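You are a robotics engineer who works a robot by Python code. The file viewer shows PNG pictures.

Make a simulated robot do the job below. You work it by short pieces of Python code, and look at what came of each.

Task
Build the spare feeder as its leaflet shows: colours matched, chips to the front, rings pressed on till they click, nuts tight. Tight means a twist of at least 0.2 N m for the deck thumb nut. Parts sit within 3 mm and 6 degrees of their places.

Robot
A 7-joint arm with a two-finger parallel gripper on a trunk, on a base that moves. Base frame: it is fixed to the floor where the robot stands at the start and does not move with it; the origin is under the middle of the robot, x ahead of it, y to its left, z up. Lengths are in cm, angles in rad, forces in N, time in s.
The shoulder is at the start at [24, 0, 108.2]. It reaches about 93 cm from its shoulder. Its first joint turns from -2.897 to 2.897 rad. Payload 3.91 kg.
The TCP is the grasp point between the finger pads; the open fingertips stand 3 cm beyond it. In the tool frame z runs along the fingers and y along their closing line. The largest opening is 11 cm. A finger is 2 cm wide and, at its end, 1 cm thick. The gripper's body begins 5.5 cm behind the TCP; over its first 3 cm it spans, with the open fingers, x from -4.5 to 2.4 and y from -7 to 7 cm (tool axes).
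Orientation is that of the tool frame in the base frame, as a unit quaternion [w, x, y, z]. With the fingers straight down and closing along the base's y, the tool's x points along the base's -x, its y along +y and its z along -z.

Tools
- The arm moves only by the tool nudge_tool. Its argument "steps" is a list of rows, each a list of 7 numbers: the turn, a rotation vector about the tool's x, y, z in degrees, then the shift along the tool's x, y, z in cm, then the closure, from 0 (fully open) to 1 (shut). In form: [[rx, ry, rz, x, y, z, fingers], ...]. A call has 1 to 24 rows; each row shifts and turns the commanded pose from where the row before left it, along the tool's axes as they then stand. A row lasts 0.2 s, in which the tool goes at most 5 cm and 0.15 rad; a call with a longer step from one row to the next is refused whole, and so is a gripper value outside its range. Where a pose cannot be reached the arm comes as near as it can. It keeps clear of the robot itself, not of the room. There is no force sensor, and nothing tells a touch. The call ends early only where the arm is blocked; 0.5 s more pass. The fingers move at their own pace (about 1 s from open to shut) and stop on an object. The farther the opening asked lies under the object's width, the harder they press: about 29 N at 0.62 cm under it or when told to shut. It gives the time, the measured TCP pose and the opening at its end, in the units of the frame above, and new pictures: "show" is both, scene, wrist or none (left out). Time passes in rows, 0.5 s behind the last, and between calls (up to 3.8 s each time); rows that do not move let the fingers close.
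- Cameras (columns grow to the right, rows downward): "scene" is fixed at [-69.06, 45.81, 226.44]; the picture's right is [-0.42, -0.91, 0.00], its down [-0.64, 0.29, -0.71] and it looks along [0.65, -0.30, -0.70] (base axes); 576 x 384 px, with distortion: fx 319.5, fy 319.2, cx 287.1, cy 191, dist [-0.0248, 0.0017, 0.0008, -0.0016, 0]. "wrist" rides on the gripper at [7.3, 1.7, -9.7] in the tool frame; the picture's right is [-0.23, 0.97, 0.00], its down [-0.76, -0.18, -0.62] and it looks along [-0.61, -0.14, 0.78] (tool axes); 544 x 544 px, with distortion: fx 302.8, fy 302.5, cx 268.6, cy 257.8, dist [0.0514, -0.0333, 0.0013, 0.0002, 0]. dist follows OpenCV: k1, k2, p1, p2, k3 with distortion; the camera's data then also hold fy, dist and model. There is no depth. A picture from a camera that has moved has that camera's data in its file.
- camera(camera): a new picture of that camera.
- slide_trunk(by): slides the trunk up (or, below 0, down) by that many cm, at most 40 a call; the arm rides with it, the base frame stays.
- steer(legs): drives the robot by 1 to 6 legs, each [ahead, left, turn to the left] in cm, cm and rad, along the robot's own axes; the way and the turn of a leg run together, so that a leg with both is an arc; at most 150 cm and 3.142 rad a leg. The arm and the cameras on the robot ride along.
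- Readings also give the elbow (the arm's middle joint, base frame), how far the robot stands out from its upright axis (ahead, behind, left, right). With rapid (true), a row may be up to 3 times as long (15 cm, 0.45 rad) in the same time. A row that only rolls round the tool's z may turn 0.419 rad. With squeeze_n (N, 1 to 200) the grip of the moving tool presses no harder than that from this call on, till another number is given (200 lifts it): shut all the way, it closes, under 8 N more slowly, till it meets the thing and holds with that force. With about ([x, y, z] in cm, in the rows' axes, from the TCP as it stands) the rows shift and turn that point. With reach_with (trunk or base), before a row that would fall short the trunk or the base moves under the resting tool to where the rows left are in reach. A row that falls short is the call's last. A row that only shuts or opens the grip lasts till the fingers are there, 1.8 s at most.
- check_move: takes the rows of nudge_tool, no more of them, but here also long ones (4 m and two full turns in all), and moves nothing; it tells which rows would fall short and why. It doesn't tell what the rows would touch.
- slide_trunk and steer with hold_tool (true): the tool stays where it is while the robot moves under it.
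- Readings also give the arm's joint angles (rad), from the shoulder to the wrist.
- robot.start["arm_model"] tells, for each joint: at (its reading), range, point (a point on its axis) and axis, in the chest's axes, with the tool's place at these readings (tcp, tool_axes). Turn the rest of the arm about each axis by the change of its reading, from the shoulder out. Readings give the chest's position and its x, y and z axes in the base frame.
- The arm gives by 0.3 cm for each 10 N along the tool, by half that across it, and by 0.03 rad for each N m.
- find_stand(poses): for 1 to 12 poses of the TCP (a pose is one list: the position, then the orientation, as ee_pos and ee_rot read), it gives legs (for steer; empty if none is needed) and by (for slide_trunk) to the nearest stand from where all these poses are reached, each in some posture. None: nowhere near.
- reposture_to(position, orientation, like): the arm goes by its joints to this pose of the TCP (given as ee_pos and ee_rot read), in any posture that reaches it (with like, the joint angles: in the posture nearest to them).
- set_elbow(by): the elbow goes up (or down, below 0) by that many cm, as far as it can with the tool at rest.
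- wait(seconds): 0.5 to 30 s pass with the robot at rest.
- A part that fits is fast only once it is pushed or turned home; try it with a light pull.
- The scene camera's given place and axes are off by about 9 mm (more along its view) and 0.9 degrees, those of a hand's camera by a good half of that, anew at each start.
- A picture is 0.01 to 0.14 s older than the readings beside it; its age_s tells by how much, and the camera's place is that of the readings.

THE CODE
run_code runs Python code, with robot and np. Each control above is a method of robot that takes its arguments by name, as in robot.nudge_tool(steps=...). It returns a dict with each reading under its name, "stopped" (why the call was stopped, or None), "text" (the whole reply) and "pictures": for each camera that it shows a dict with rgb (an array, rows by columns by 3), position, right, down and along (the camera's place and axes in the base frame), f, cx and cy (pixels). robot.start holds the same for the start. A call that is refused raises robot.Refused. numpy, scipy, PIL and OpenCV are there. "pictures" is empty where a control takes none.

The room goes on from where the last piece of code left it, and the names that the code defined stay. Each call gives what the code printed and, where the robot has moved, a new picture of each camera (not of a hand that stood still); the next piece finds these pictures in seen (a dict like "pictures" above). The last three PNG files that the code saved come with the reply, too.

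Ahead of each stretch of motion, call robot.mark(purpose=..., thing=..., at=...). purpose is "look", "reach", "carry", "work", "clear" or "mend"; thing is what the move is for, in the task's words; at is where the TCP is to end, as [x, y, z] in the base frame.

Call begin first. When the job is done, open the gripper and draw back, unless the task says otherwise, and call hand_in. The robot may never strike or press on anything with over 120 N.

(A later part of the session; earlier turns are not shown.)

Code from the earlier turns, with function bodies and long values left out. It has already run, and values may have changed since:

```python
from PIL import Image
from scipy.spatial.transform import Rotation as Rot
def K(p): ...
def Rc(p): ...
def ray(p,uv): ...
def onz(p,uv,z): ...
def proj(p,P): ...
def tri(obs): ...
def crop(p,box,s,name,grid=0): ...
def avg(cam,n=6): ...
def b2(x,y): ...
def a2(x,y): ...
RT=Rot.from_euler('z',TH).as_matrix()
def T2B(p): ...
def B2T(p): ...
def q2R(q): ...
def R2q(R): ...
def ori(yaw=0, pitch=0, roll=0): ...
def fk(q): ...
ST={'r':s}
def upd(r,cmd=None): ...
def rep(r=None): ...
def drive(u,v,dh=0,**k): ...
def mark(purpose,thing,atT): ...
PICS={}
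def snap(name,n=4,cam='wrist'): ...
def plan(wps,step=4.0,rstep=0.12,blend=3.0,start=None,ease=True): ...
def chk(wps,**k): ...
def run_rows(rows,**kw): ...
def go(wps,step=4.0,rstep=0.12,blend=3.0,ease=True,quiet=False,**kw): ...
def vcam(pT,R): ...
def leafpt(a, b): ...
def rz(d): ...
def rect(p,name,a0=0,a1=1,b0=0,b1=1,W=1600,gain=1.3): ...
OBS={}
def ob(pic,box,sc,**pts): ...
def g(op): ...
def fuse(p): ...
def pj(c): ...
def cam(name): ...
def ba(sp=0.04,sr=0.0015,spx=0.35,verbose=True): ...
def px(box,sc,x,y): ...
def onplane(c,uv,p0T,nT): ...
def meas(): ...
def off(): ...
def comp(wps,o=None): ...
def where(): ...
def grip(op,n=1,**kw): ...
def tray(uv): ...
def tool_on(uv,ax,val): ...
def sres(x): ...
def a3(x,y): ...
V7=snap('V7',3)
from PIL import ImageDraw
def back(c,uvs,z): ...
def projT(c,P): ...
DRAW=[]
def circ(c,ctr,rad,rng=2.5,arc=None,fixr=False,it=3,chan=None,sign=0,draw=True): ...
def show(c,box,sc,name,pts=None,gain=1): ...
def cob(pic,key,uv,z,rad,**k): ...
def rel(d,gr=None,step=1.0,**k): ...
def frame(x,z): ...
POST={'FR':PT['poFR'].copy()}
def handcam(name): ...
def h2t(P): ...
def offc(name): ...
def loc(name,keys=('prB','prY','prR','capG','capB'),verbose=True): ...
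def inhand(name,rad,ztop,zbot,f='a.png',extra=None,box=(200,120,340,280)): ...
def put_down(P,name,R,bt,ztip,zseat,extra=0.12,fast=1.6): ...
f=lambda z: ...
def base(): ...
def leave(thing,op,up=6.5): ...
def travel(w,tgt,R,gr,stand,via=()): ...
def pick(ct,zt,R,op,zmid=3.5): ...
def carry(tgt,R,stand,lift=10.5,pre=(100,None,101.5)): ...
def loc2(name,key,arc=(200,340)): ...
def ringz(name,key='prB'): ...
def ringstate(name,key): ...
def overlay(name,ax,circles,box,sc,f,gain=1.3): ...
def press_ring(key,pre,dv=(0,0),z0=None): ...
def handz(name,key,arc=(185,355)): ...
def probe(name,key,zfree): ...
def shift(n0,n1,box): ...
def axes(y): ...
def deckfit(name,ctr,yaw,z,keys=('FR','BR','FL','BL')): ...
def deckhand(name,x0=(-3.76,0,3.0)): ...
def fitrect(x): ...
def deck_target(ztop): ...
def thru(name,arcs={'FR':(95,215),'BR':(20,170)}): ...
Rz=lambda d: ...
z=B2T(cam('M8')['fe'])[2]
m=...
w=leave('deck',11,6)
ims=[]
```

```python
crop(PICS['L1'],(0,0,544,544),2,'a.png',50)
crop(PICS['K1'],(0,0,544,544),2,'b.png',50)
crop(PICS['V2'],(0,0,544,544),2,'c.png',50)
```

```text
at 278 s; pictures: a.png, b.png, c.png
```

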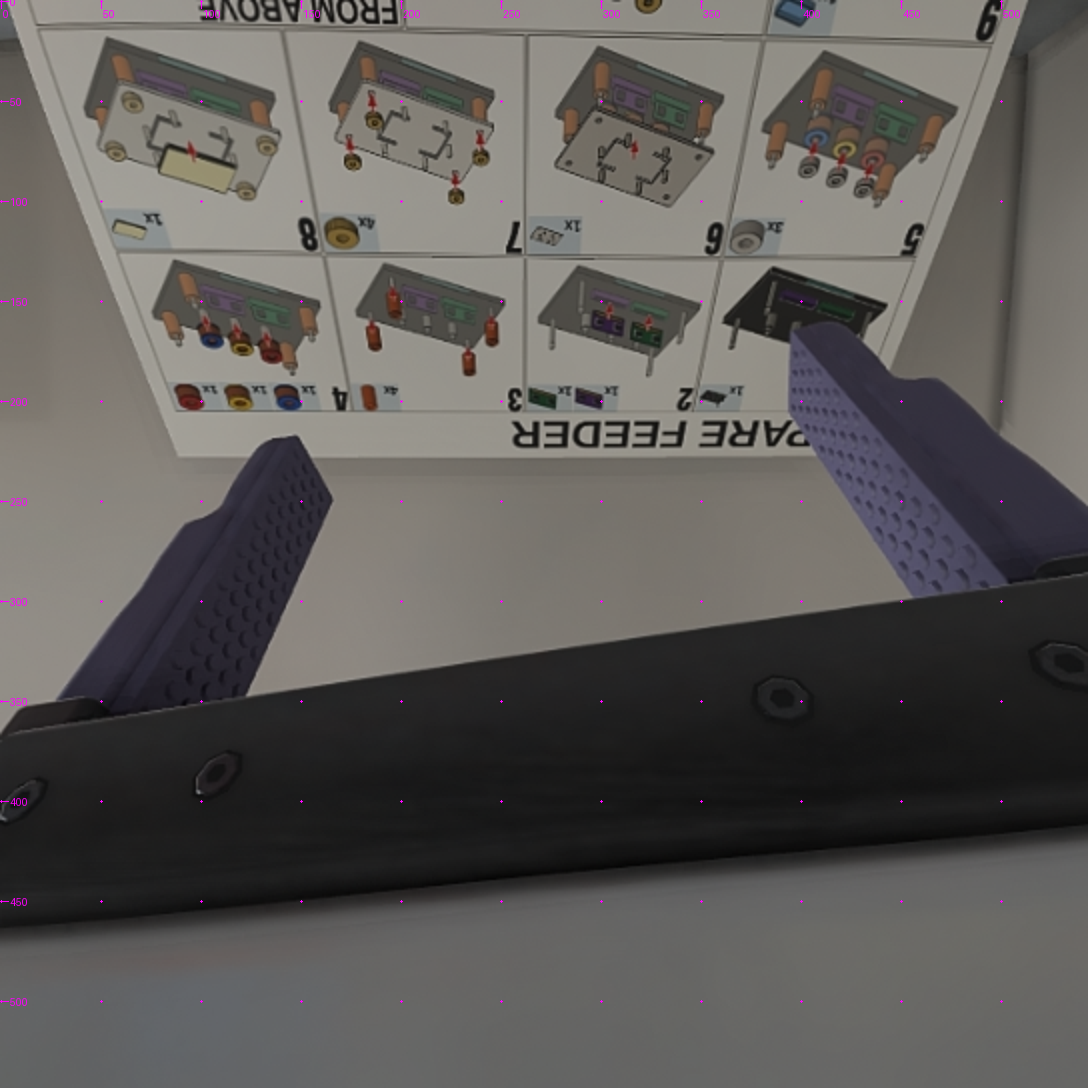

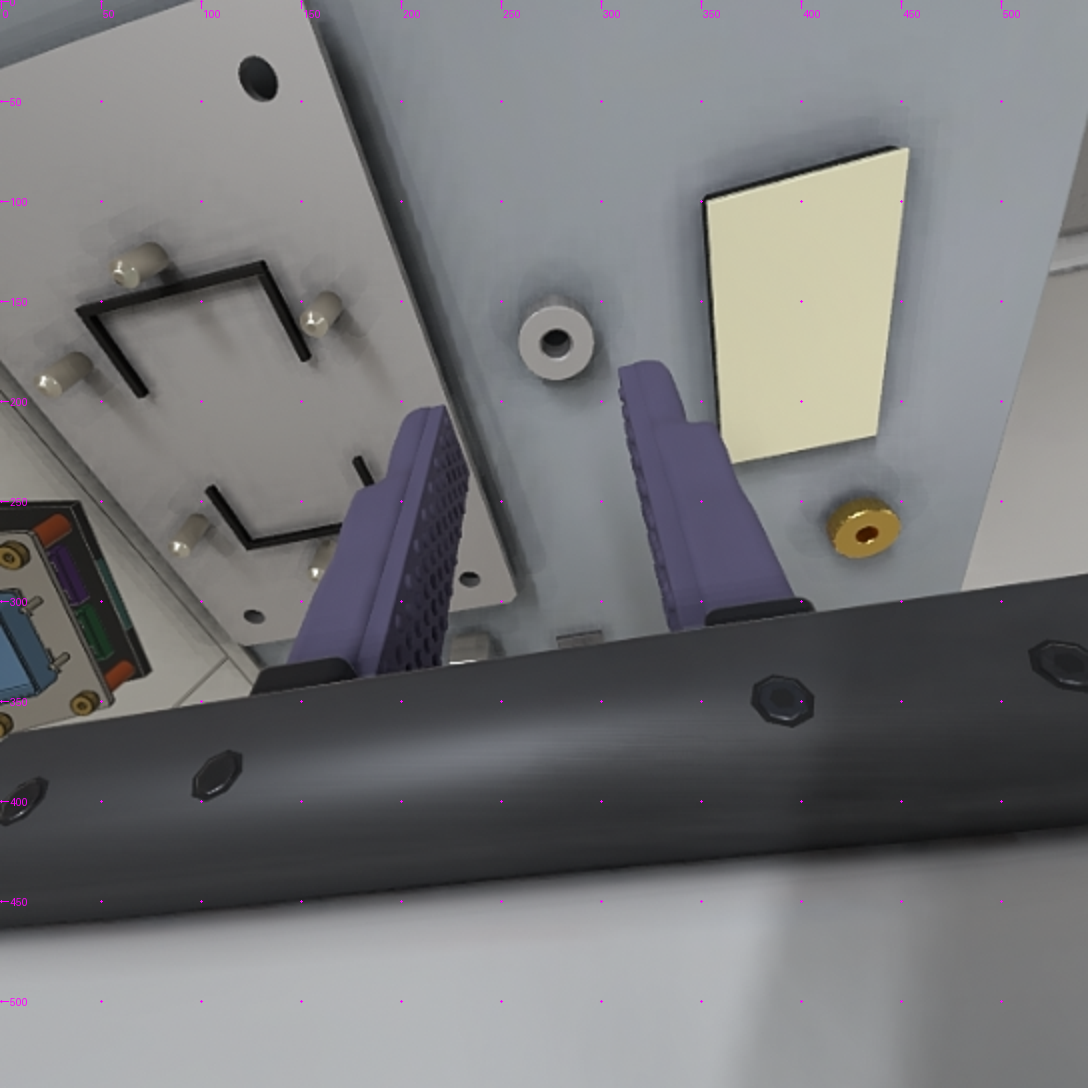

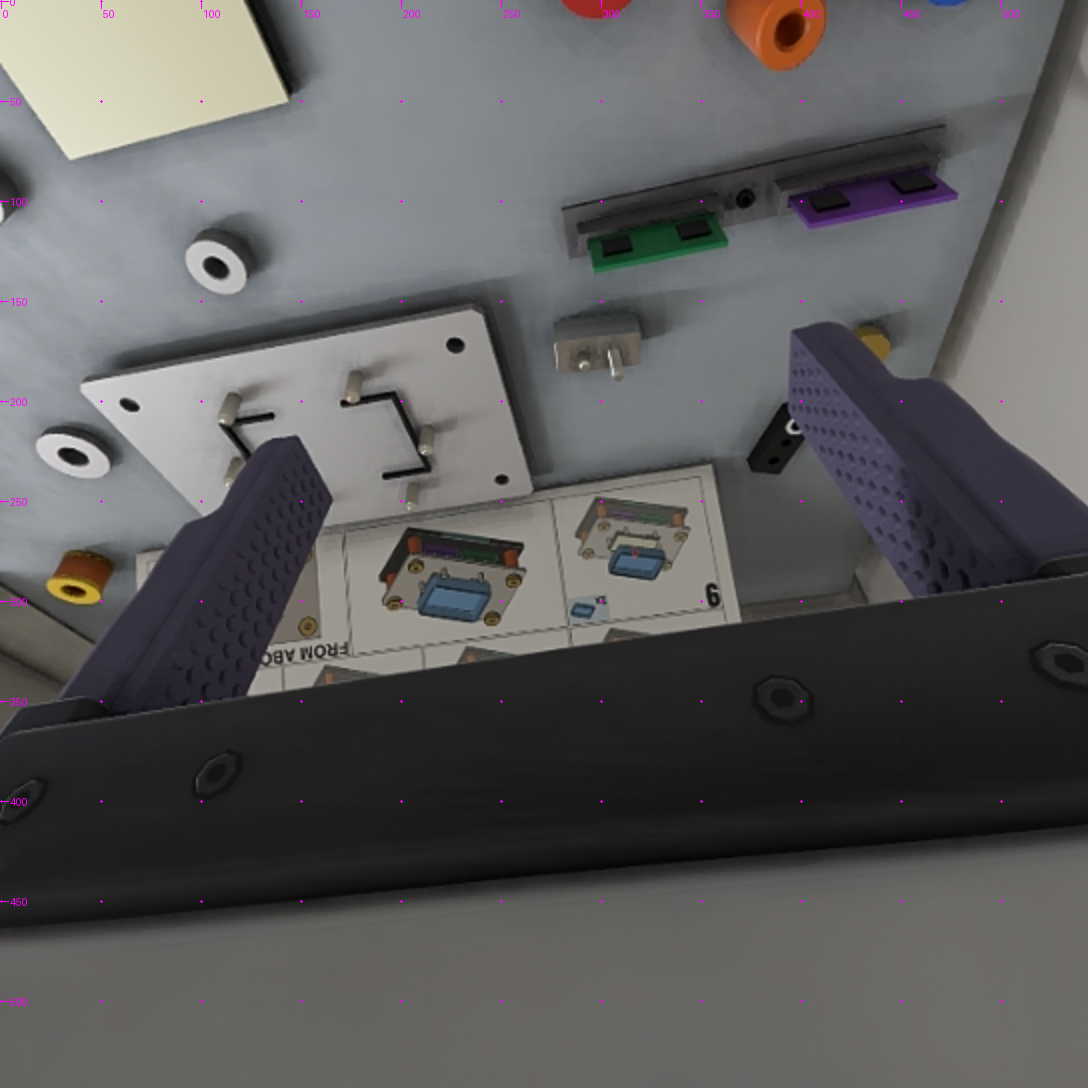

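```python
p=dict(PICS['L1']); p['rgb']=p['rgb']*1.6
crop(p,(20,10,270,135),5,'a.png'); Image.open('a.png').rotate(180).save('a.png')
# all views of the four nuts
NUT={'A':(77.68,56.56,86.4),'B':(100.88,75.76,86.4),'3':(101.8,-4.8,86.4),'4':(89.85,-10.36,86.4)}
tiles=[]
for k,P in NUT.items():
    L=[]
    for n in PICS:
        try: c=cam(n)
        except Exception as e: continue
        X=T2B(P)-c['position']
        if X@c['along']<3: continue
        uv=projT(c,P)[0]
        if 10<uv[0]<534 and 5<uv[1]<330-0.14*uv[0]+30: L.append((round(float(X@c['along']),1),n,uv.round(0)))
    L.sort(key=lambda x:x[0]); print(k,L[:10])
    row=[]
    for d,n,uv in L[:6]:
        r=int(2.6*303/d); x,y=int(uv[0]),int(uv[1])
        im=Image.fromarray(np.clip(PICS[n]['rgb']*1.2,0,255).astype(np.uint8)).crop((x-r,y-r,x+r,y+r)).resize((220,220),Image.BICUBIC); ImageDraw.Draw(im).text((2,2),k+' '+n,fill=(255,0,255)); row.append(im)
    tiles.append(row)
W=Image.new('RGB',(220*6,220*4))
for i,row in enumerate(tiles):
    for j,im in enumerate(row): W.paste(im,(220*j,220*i))
W.save('b.png')
q=avg('scene',6); crop(q,(200,40,500,240),4,'c.png')
```

```text
A [(16.4, 'G1', array([297.,  20.])), (20.2, 'w1', array([481.,  27.])), (23.0, 'V6', array([483.,  74.])), (25.7, 'K1', array([432., 266.])), (29.8, 'E1', array([238., 279.]))]
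B [(18.4, 'V9', array([123., 258.])), (24.7, 'G4', array([ 69., 231.])), (27.4, 'V8', array([180., 207.])), (28.8, 'V3', array([196., 283.])), (31.6, 'G1', array([113., 320.])), (33.4, 'V2', array([431., 178.])), (38.3, 'V6', array([258., 301.]))]
3 [(31.4, 'V7', array([261., 228.])), (43.2, 'w1', array([ 93., 233.]))]
4 [(11.3, 'V10', array([258.,  71.])), (26.2, 'V7', array([377., 144.])), (28.0, 'H1', array([157., 299.]))]
at 278 s; pictures: a.png, b.png, c.png
```

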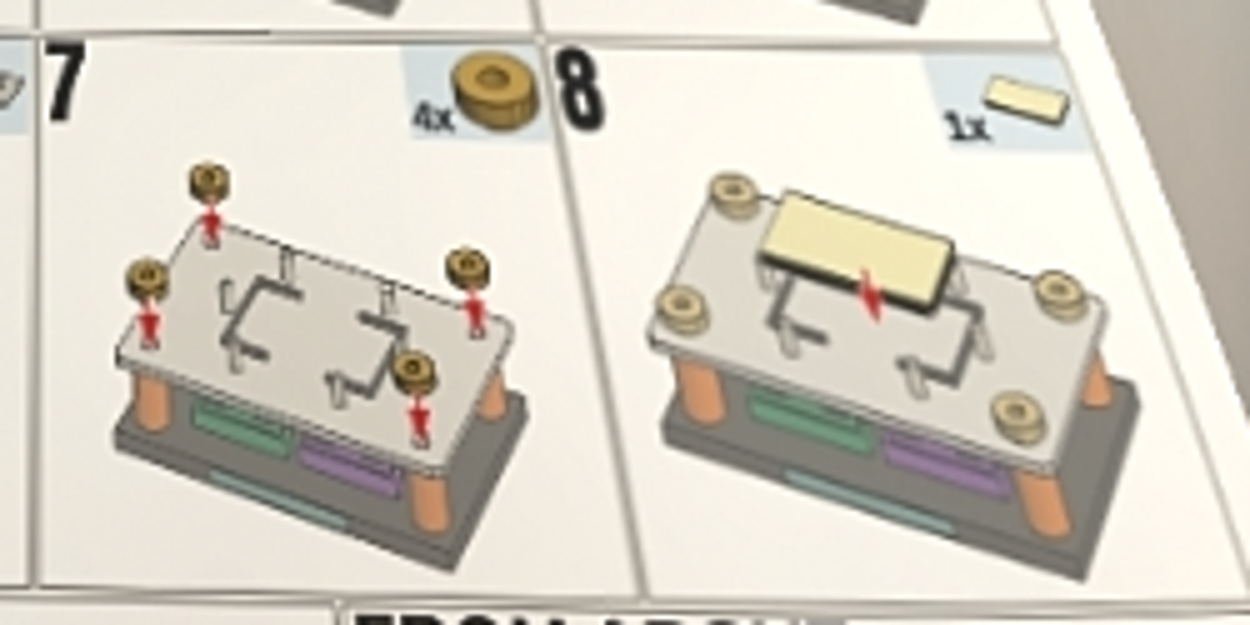

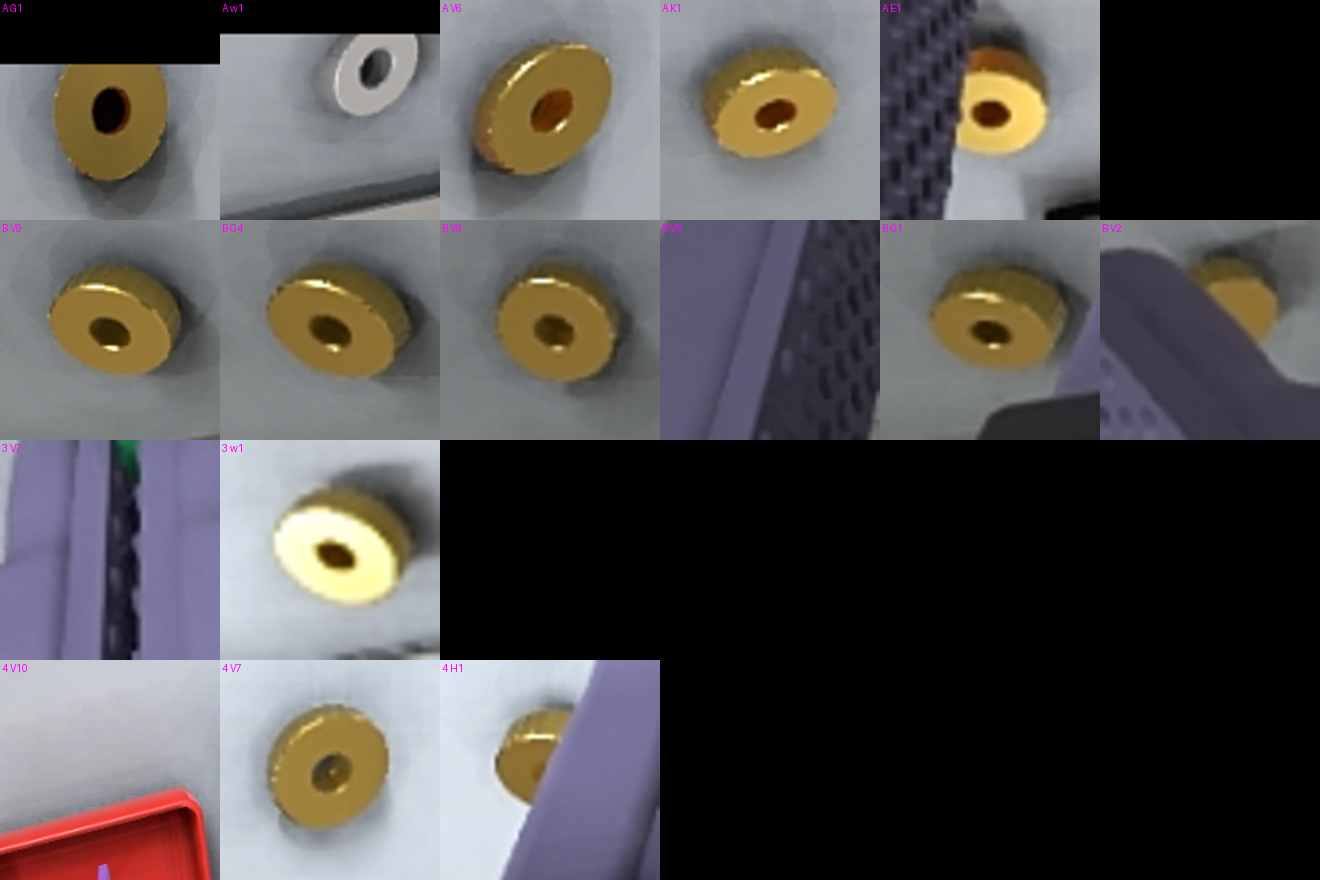

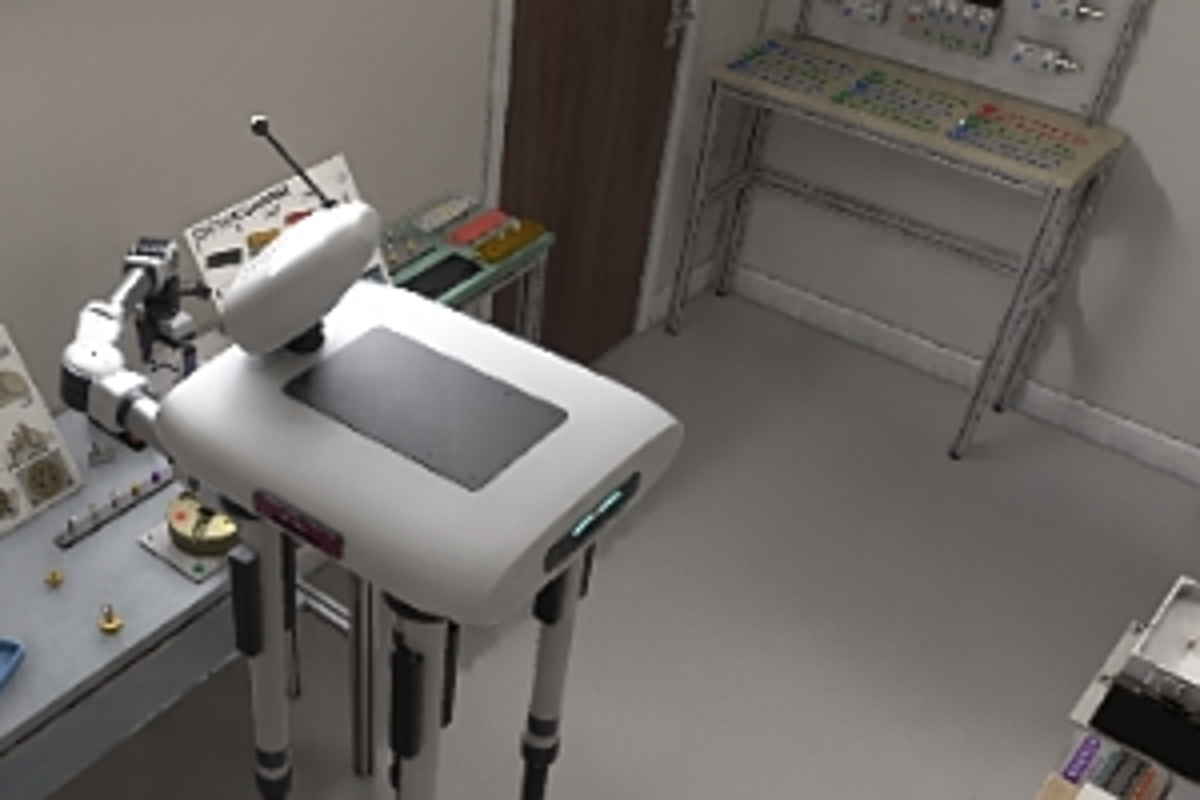

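```python
N4=np.array(NUT['4'])
wp=list(w)+[((101,-47,101.5),ori(108),g(6)),((92,-18,98),ori(235),g(5)),((N4[0],N4[1],92.6),ori(268),g(5),3)]
rows,_=plan(wp,4.6,.14,5); print(len(rows))
print(robot.check_move(steps=plan(wp,20,.8,0,ease=False)[0])['text'])
mark('reach','deck thumb nut',(N4[0],N4[1],88.25))
r=go(wp,step=4.6,rstep=.14,blend=5); where()
snap('N1'); c=cam('N1')
ct,rr,q=circ(c,N4,1.31,rng=5); print(ct,rr,q)
h,rh,q=circ(c,ct,.43,rng=3); print(h,rh,q)
uv=projT(c,ct)[0]; show(c,(int(uv[0])-50,int(uv[1])-50,int(uv[0])+50,int(uv[1])+50),9,'a.png')
```

```text
26
every row is in reach
t 284.1 tcpT [ 89.84 -10.37  92.72] ypr [-92.3    0.19   0.13] open 4.99 stop None
   q [-1.628, 1.861, 1.555, 2.234, 1.332, 1.405, -2.121] elbowT [ 58.1   6.5 118.1] baseT [ 32.7 -27.7] -0.001 chest z 107.99
   err T [-0.01 -0.01  0.12] rot [-0.19 -0.12 -0.3 ]
   fused [ 89.77 -10.4   92.7 ] [-92.23   0.17   0.12]
[ 89.77264081 -10.43674786  86.4       ] 1.271432572126002 (120, 0.005)
[ 89.77090925 -10.43465852  86.4       ] 0.45289925531697095 (120, 0.005)
at 284 s; pictures: scene, wrist, a.png
```

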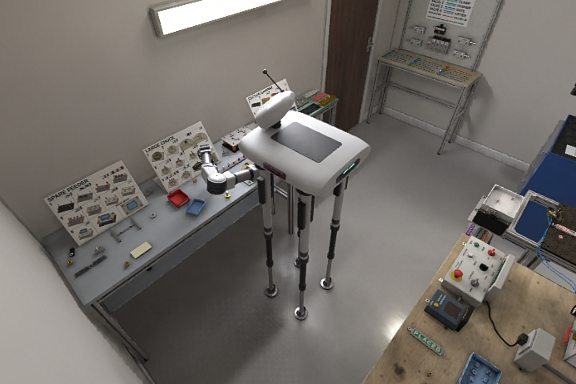

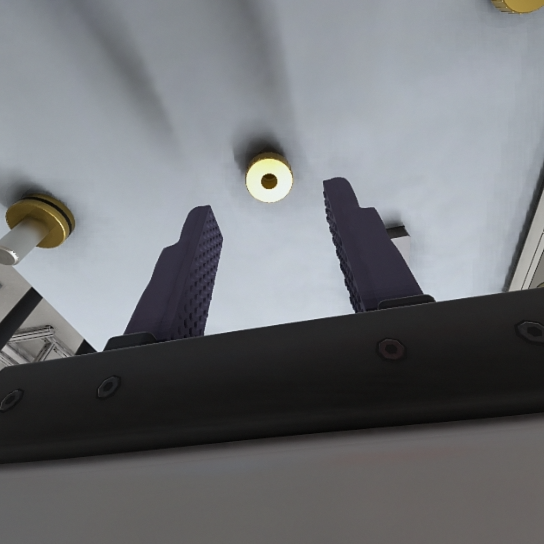

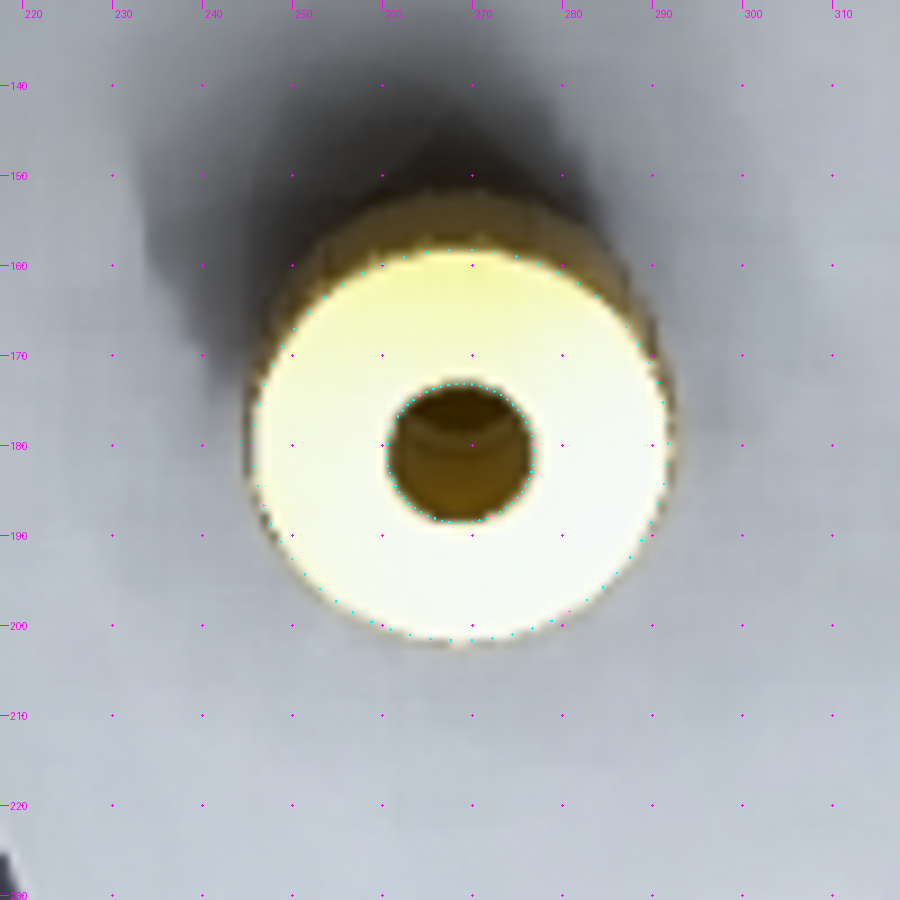

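```python
c=cam('N1'); pts=[]
for z in [86.4,85.8,85.6,85.4,85.2,85.0]:
    ang=np.radians(np.linspace(0,360,361))
    P=projT(c,np.c_[ct[0]+1.3*np.cos(ang),ct[1]+1.3*np.sin(ang),0*ang+z]); H=projT(c,np.c_[ct[0]+.42*np.cos(ang),ct[1]+.42*np.sin(ang),0*ang+z])
    print(z,P[:,1].min().round(1),H[:,1].max().round(1))
crop(dict(rgb=255*(c['rgb']/255)**.6),(235,135,305,210),12,'a.png',10)
X,res=tri([(cam('N1'),projT(c,ct)[0]),(cam('V7'),projT(cam('V7'),circ(cam('V7'),N4,1.27,rng=4,draw=False)[0])[0])]); print(B2T(X),res)
```

```text
86.4 157.7 188.1
85.8 153.6 183.5
85.6 152.3 182.0
85.4 151.0 180.5
85.2 149.7 179.1
85.0 148.5 177.7
[ 89.83963177 -10.39828077  86.45477669] [array([ 1. , -0.5]), array([ 0.8, -0.3])]
at 284 s; pictures: a.png
```

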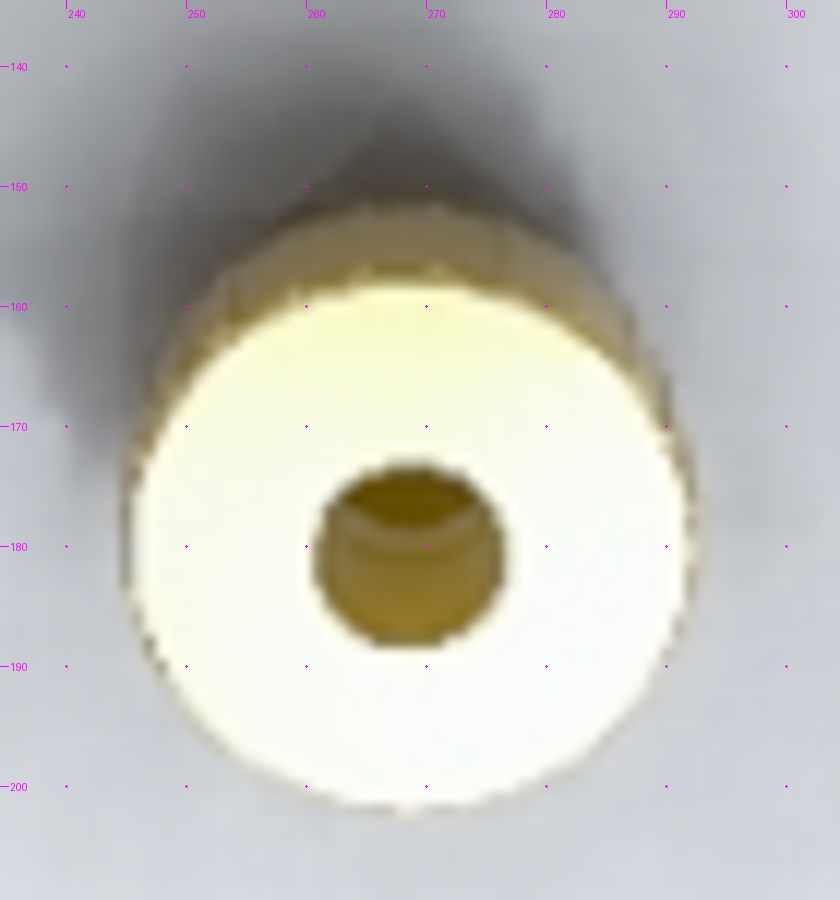

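```python
R=ori(268); c4=np.array([89.77,-10.436])
r=go(comp([([c4[0],c4[1],89.8],R,g(4.2)),([c4[0],c4[1],88.22],R,g(4.0),1.0)],offc('N1')),step=1.8); e,_=where()
snap('N2'); c=cam('N2'); ct2,rr,q=circ(c,[c4[0],c4[1],86.4],1.27,rng=4); print(ct2,rr,q, 'rel',ct2-B2T(c['fe']))
show(c,(200,120,340,280),6,'a.png')
```

```text
t 286.0 tcpT [ 89.95 -10.42  88.22] ypr [-9.179e+01  1.600e-01 -3.000e-02] open 3.97 stop None
   q [-1.604, 1.815, 1.667, 2.244, 1.435, 1.344, -2.155] elbowT [ 59.4   7.2 116.1] baseT [ 32.7 -27.7] -0.001 chest z 107.99
   err T [ 0.1  -0.03  0.1 ] rot [-0.33 -0.08 -0.03]
   fused [ 89.82 -10.45  88.27] [-91.81   0.2   -0.  ]
[ 89.78521782 -10.44405799  86.4       ] 1.2701646230314136 (120, 0.006) rel [-0.03115681  0.00402288 -1.86688903]
at 286 s; pictures: scene, wrist, a.png
```

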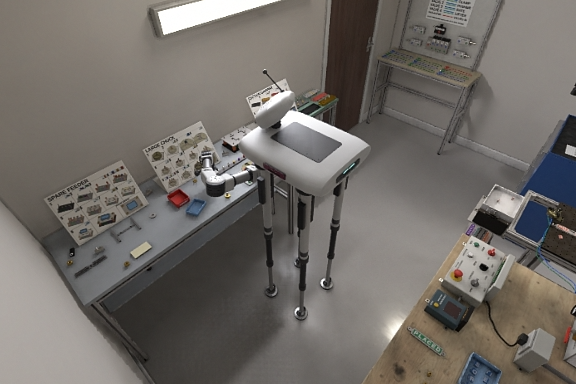

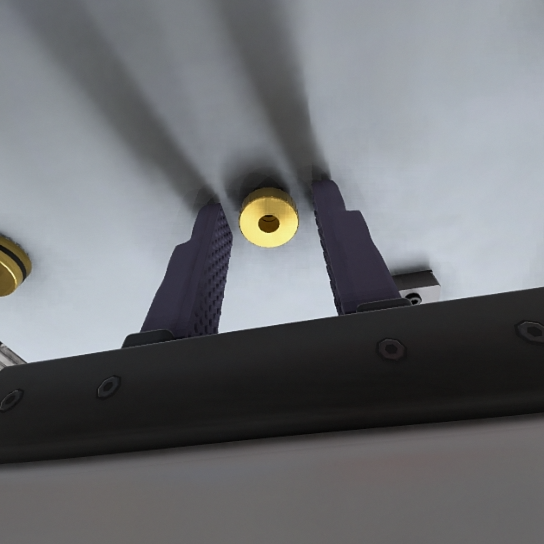

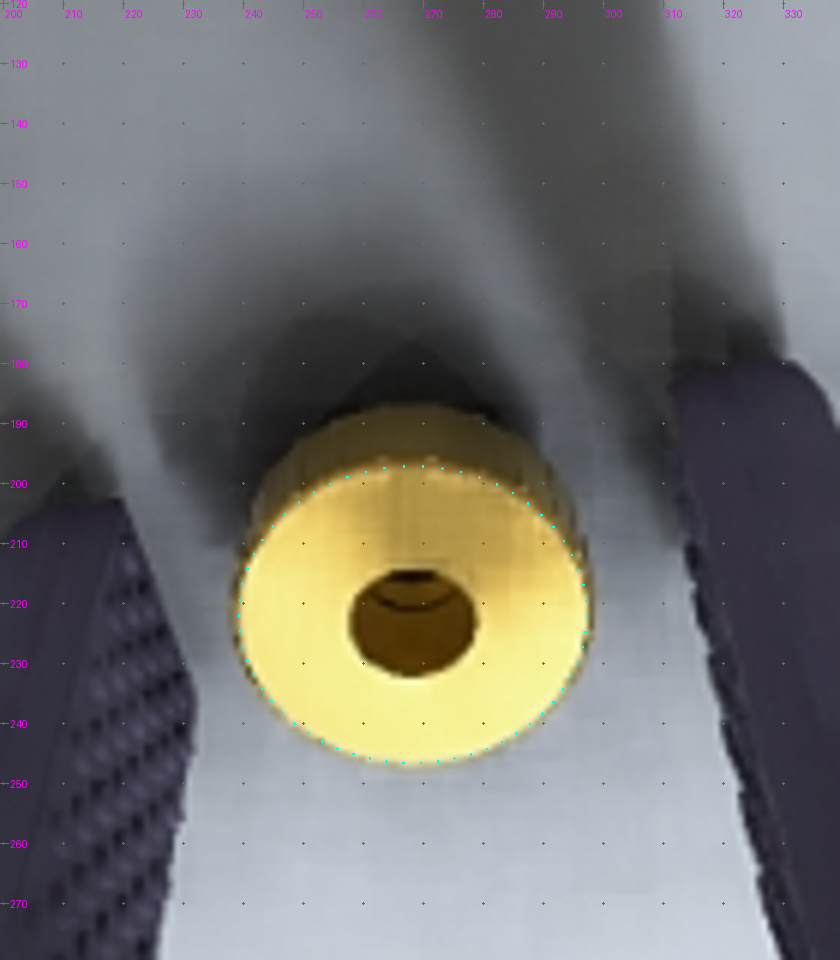

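```python
grip(0); snap('N3'); a,b=inhand('N3',1.27,1.87,2.87)
FL=np.array(POST['FL']); print(POST)
for y in [268,280,290,300]:
    wp=[((c4[0],c4[1],96),ori(268),1),((FL[0],FL[1],97.3),ori(y),1)]
    print(y,robot.check_move(steps=plan(wp,5,.14,3)[0])['text'])
print(robot.start['arm_model'])
```

```text
grip 2.49 t 286.6
   in hand top [0.   0.   1.87] (119, 0.008) bottom [-0.01 -0.    2.87] (107, 0.011)
{'FR': array([105.78035925, -61.63553566,  92.58273983]), 'FL': array([106.40661279, -43.26789625,  92.58273983]), 'BR': array([116.16030491, -62.00584963,  92.58273983]), 'BL': array([116.73976097, -43.60118895,  92.58273983])}
268 every row is in reach
280 every row is in reach
290 every row is in reach
300 would fall short: row 9, 10 (row 9: joint 2, 7 at its end (1 is at the shoulder); short by 1.3 cm and 0.035 rad; another posture of the arm reaches the last pose; with reach_with the robot looks for a place from which the rows are in reach)
{'at': [-0.58521, 1.80223, 1.06029, 1.86, 1.17443, 1.97152, 1.72508], 'range': [[-2.86234, 2.86234], [-1.15192, 2.16421], [-2.56563, 2.56563], [0.03491, 2.56563], [-2.86234, 2.86234], [-2.00713, 2.00713], [-3.00197, 3.00197]], 'point': [[10.0, 0.0, 10.0], [10.0, 0.0, 0.0], [18.76, 5.81, 2.48], [40.58, 16.57, 9.94], [45.34, 7.12, 15.69], [48.79, -15.15, 25.25], [48.79, -15.16, 18.25]], 'axis': [[0.0, 0.0, -1.0], [0.5524, -0.8336, 0.0], [0.8113, 0.5377, 0.2294], [0.4367, -0.2968, -0.8492], [0.141, -0.9098, 0.3905], [0.9882, 0.1532, 0.0], [0.0, -0.0004, -1.0]], 'slides': [False, False, False, False, False, False, False], 'tcp': [48.79, -15.16, 4.75], 'tool_axes': [[-1.0, 0.0004, 0.0], [0.0004, 1.0, -0.0004], [0.0, -0.0004, -1.0]]}
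at 287 s; pictures: scene, wrist, a.png
```

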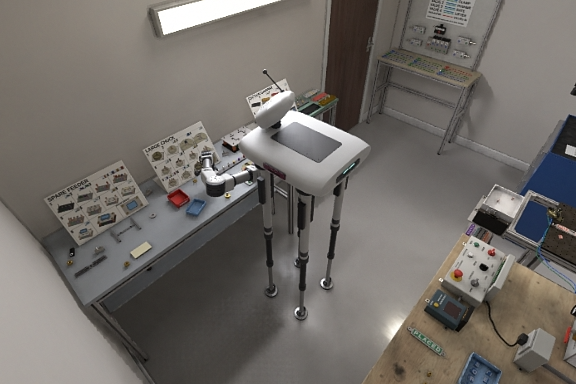

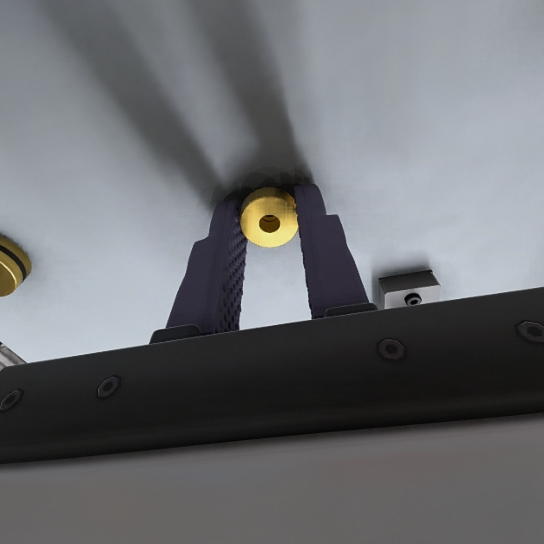

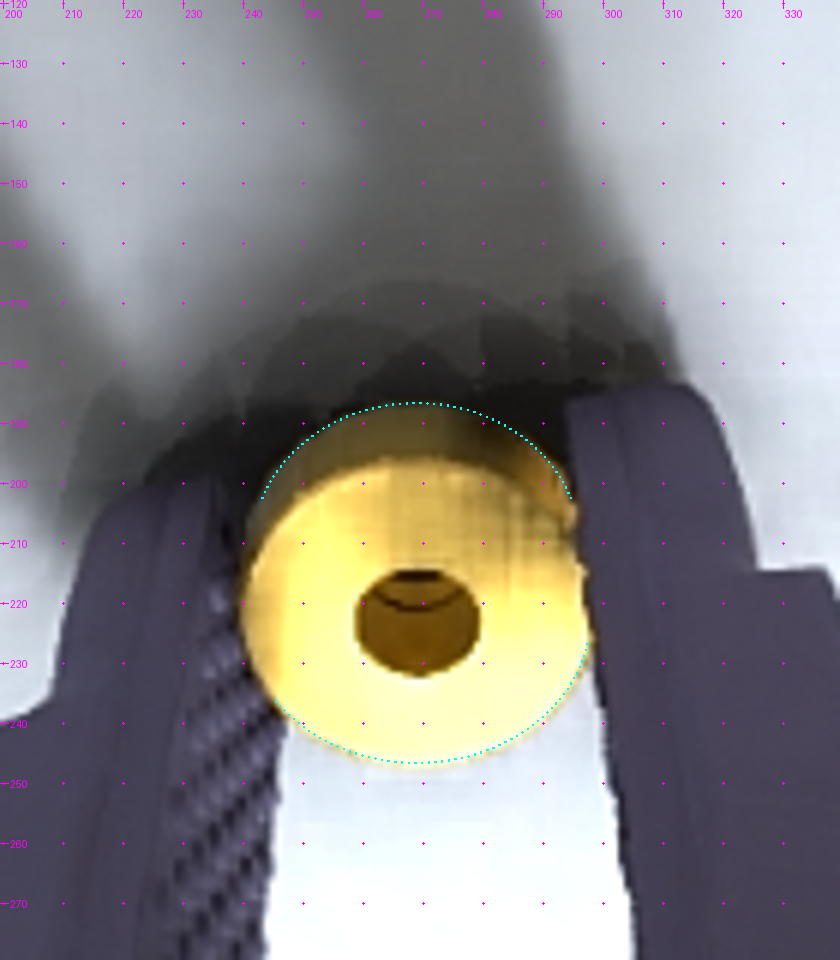

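```python
R=ori(278)
mark('carry','deck thumb nut',(FL[0],FL[1],95.8))
wp=[((c4[0],c4[1],91.5),ori(268),1,3),((92,-17,98.5),ori(270),1),((104.5,-41.5,99),ori(277),1),((FL[0],FL[1],97.4),R,1,2)]
r=go(wp,step=4.6,rstep=.14,blend=5); where()
snap('N4'); c=cam('N4'); a,b=inhand('N4',1.27,1.87,2.87,f='b.png')
pts=projT(c,[POST[k] for k in POST]); print(pts)
show(c,(200,120,340,280),6,'a.png',pts)
```

```text
t 289.4 tcpT [106.36 -43.22  97.43] ypr [-8.196e+01 -7.000e-02  3.600e-01] open 2.49 stop None
   q [-0.572, 1.941, 1.637, 1.703, 1.216, 1.459, -2.812] elbowT [ 86.9 -12.5 120.7] baseT [ 32.7 -27.7] -0.001 chest z 108.01
   err T [-0.04  0.05  0.03] rot [ 0.12 -0.34  0.04]
   fused [106.26 -43.2   97.52] [-8.193e+01 -1.000e-02  3.400e-01]
   in hand top [-0.01 -0.02  1.87] (105, 0.008) bottom [-0.01 -0.    2.87] (93, 0.012)
[[280.7374726  381.75230452]
 [271.36094996 193.01225829]
 [399.50926626 378.66783402]
 [477.15059484 181.59769384]]
at 289 s; pictures: scene, wrist, b.png, a.png
```

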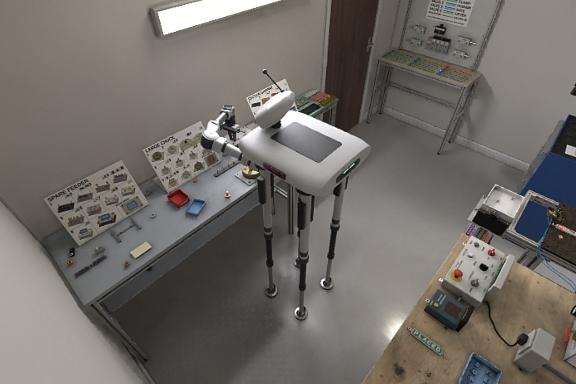

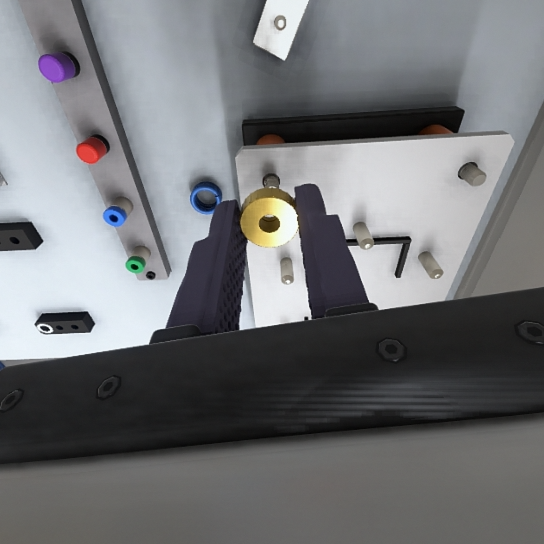

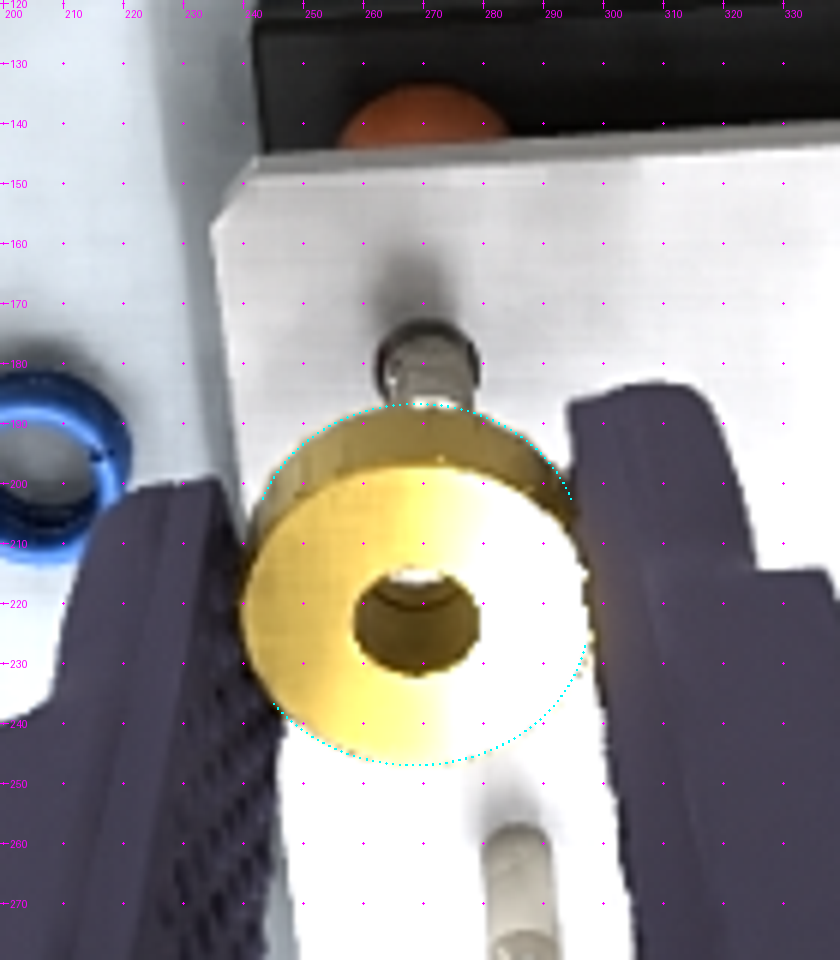

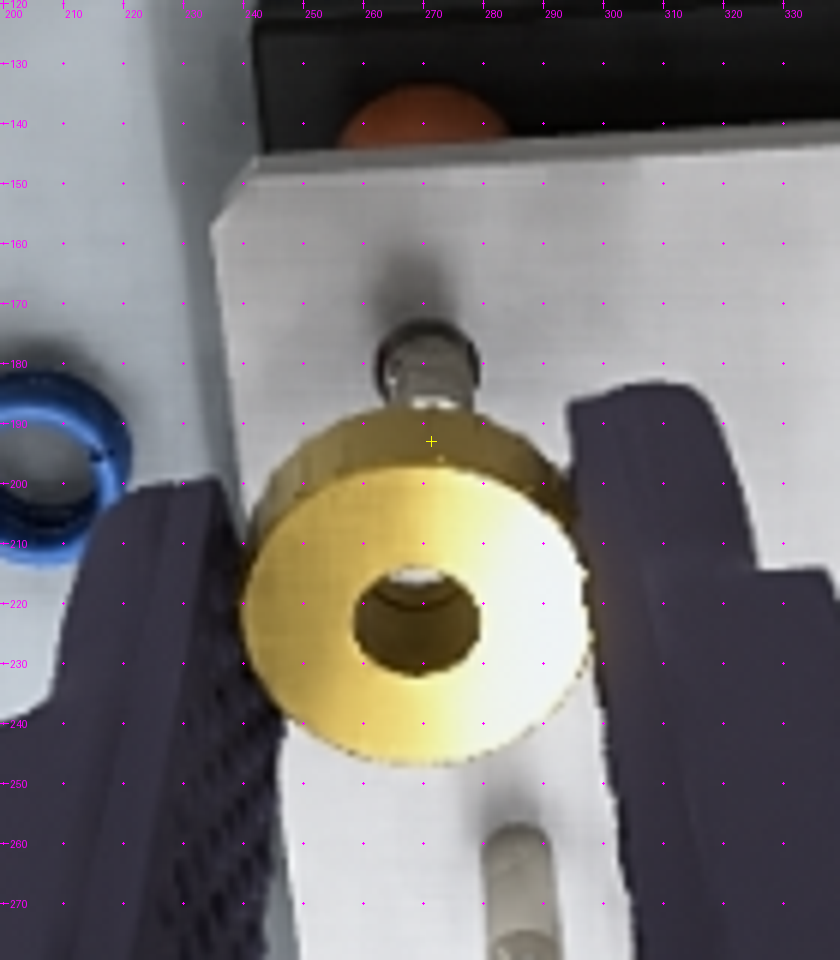

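```python
def ringpts(c,P,r,z,n=40):
    a=np.linspace(0,2*np.pi,n,endpoint=False); return projT(c,np.c_[P[0]+r*np.cos(a),P[1]+r*np.sin(a),0*a+z])
def dots(c,box,sc,name,sets,gain=1):
    crop(c['rgb']*gain,box,sc,name,10); im=Image.open(name); d=ImageDraw.Draw(im)
    for S,col in sets:
        for p in S:
            x,y=(p[0]-box[0]+.5)*sc,(p[1]-box[1]+.5)*sc; d.ellipse([x-1,y-1,x+1,y+1],fill=col)
    im.save(name)
c=cam('N4')
for k,f,box in [('FL','a.png',(245,160,295,210)),('BL','b.png',(450,155,500,205))]:
    P=POST[k]; dots(c,box,16,f,[(ringpts(c,P,.4,91.38),(0,255,255)),(ringpts(c,P,.4,92.48),(255,0,0)),(ringpts(c,P,.3,92.58),(255,255,0))])
print(circ(c,POST['BL'],.3,rng=2,draw=False))
print(circ(c,np.r_[POST['FL'][:2],91.38],.5,rng=2,arc=(20,170),draw=False))
```

```text
(array([116.79806529, -43.51905599,  92.58273983]), np.float64(0.2965649716496753), (102, 0.001))
(array([106.39339409, -43.15408395,  91.38      ]), np.float64(0.4815827575515057), (120, 0.001))
at 289 s; pictures: a.png, b.png
```

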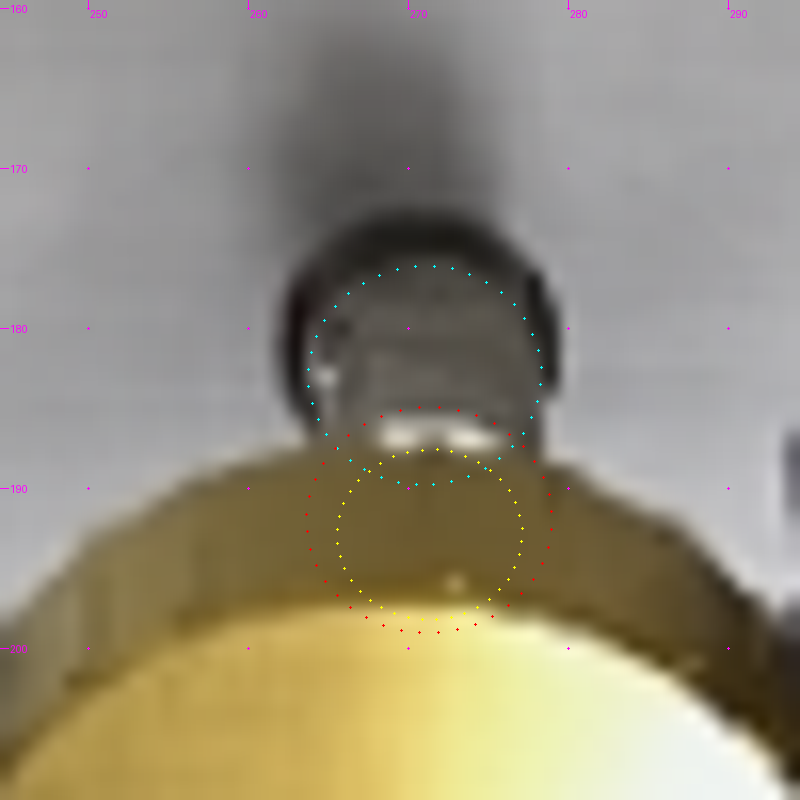

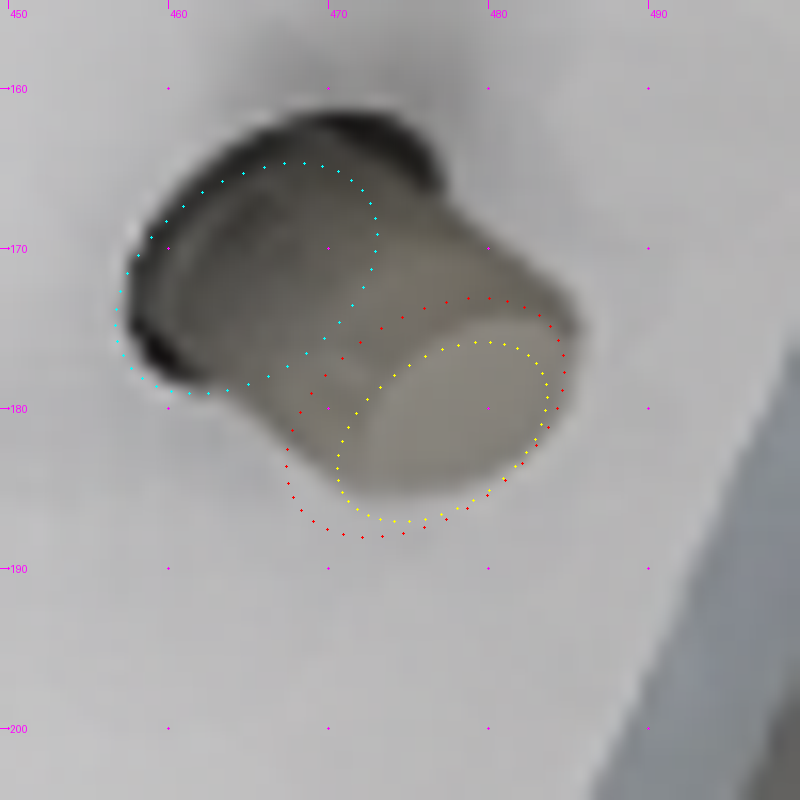

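```python
P=np.array([106.42,-43.19]); o=offc('N4'); print(o[0])
r=go(comp([((P[0],P[1],96.2),R,1,1.0),((P[0],P[1],95.45),R,1,.3)],o),blend=0,ease=False); e,_=where()
snap('N5'); c=cam('N5'); a,b=inhand('N5',1.27,1.87,2.87,f='a.png')
print('BL',circ(c,POST['BL'],.3,rng=3,draw=False), RT.T@(ST['p']-c['fe']))
```

```text
[ 0.15049676 -0.06935026 -0.11804411]
t 290.5 tcpT [106.51 -43.3   95.49] ypr [-82.06  -0.09  -0.31] open 2.49 stop None
   q [-0.562, 1.913, 1.67, 1.7, 1.237, 1.438, -2.81] elbowT [ 87.2 -12.8 119.4] baseT [ 32.7 -27.7] -0.001 chest z 108.01
   err T [-0.06 -0.04  0.16] rot [ 0.1  -0.01  0.01]
   fused [106.42 -43.36  95.52] [-82.    -0.09  -0.25]
   in hand top [0.   0.   1.87] (109, 0.009) bottom [-0.   -0.01  2.87] (104, 0.011)
BL (array([116.7259699 , -43.62703695,  92.58273983]), np.float64(0.3888509225315626), (67, 0.015)) [ 0.14742987  0.10437507 -0.19044821]
at 291 s; pictures: scene, wrist, a.png
```

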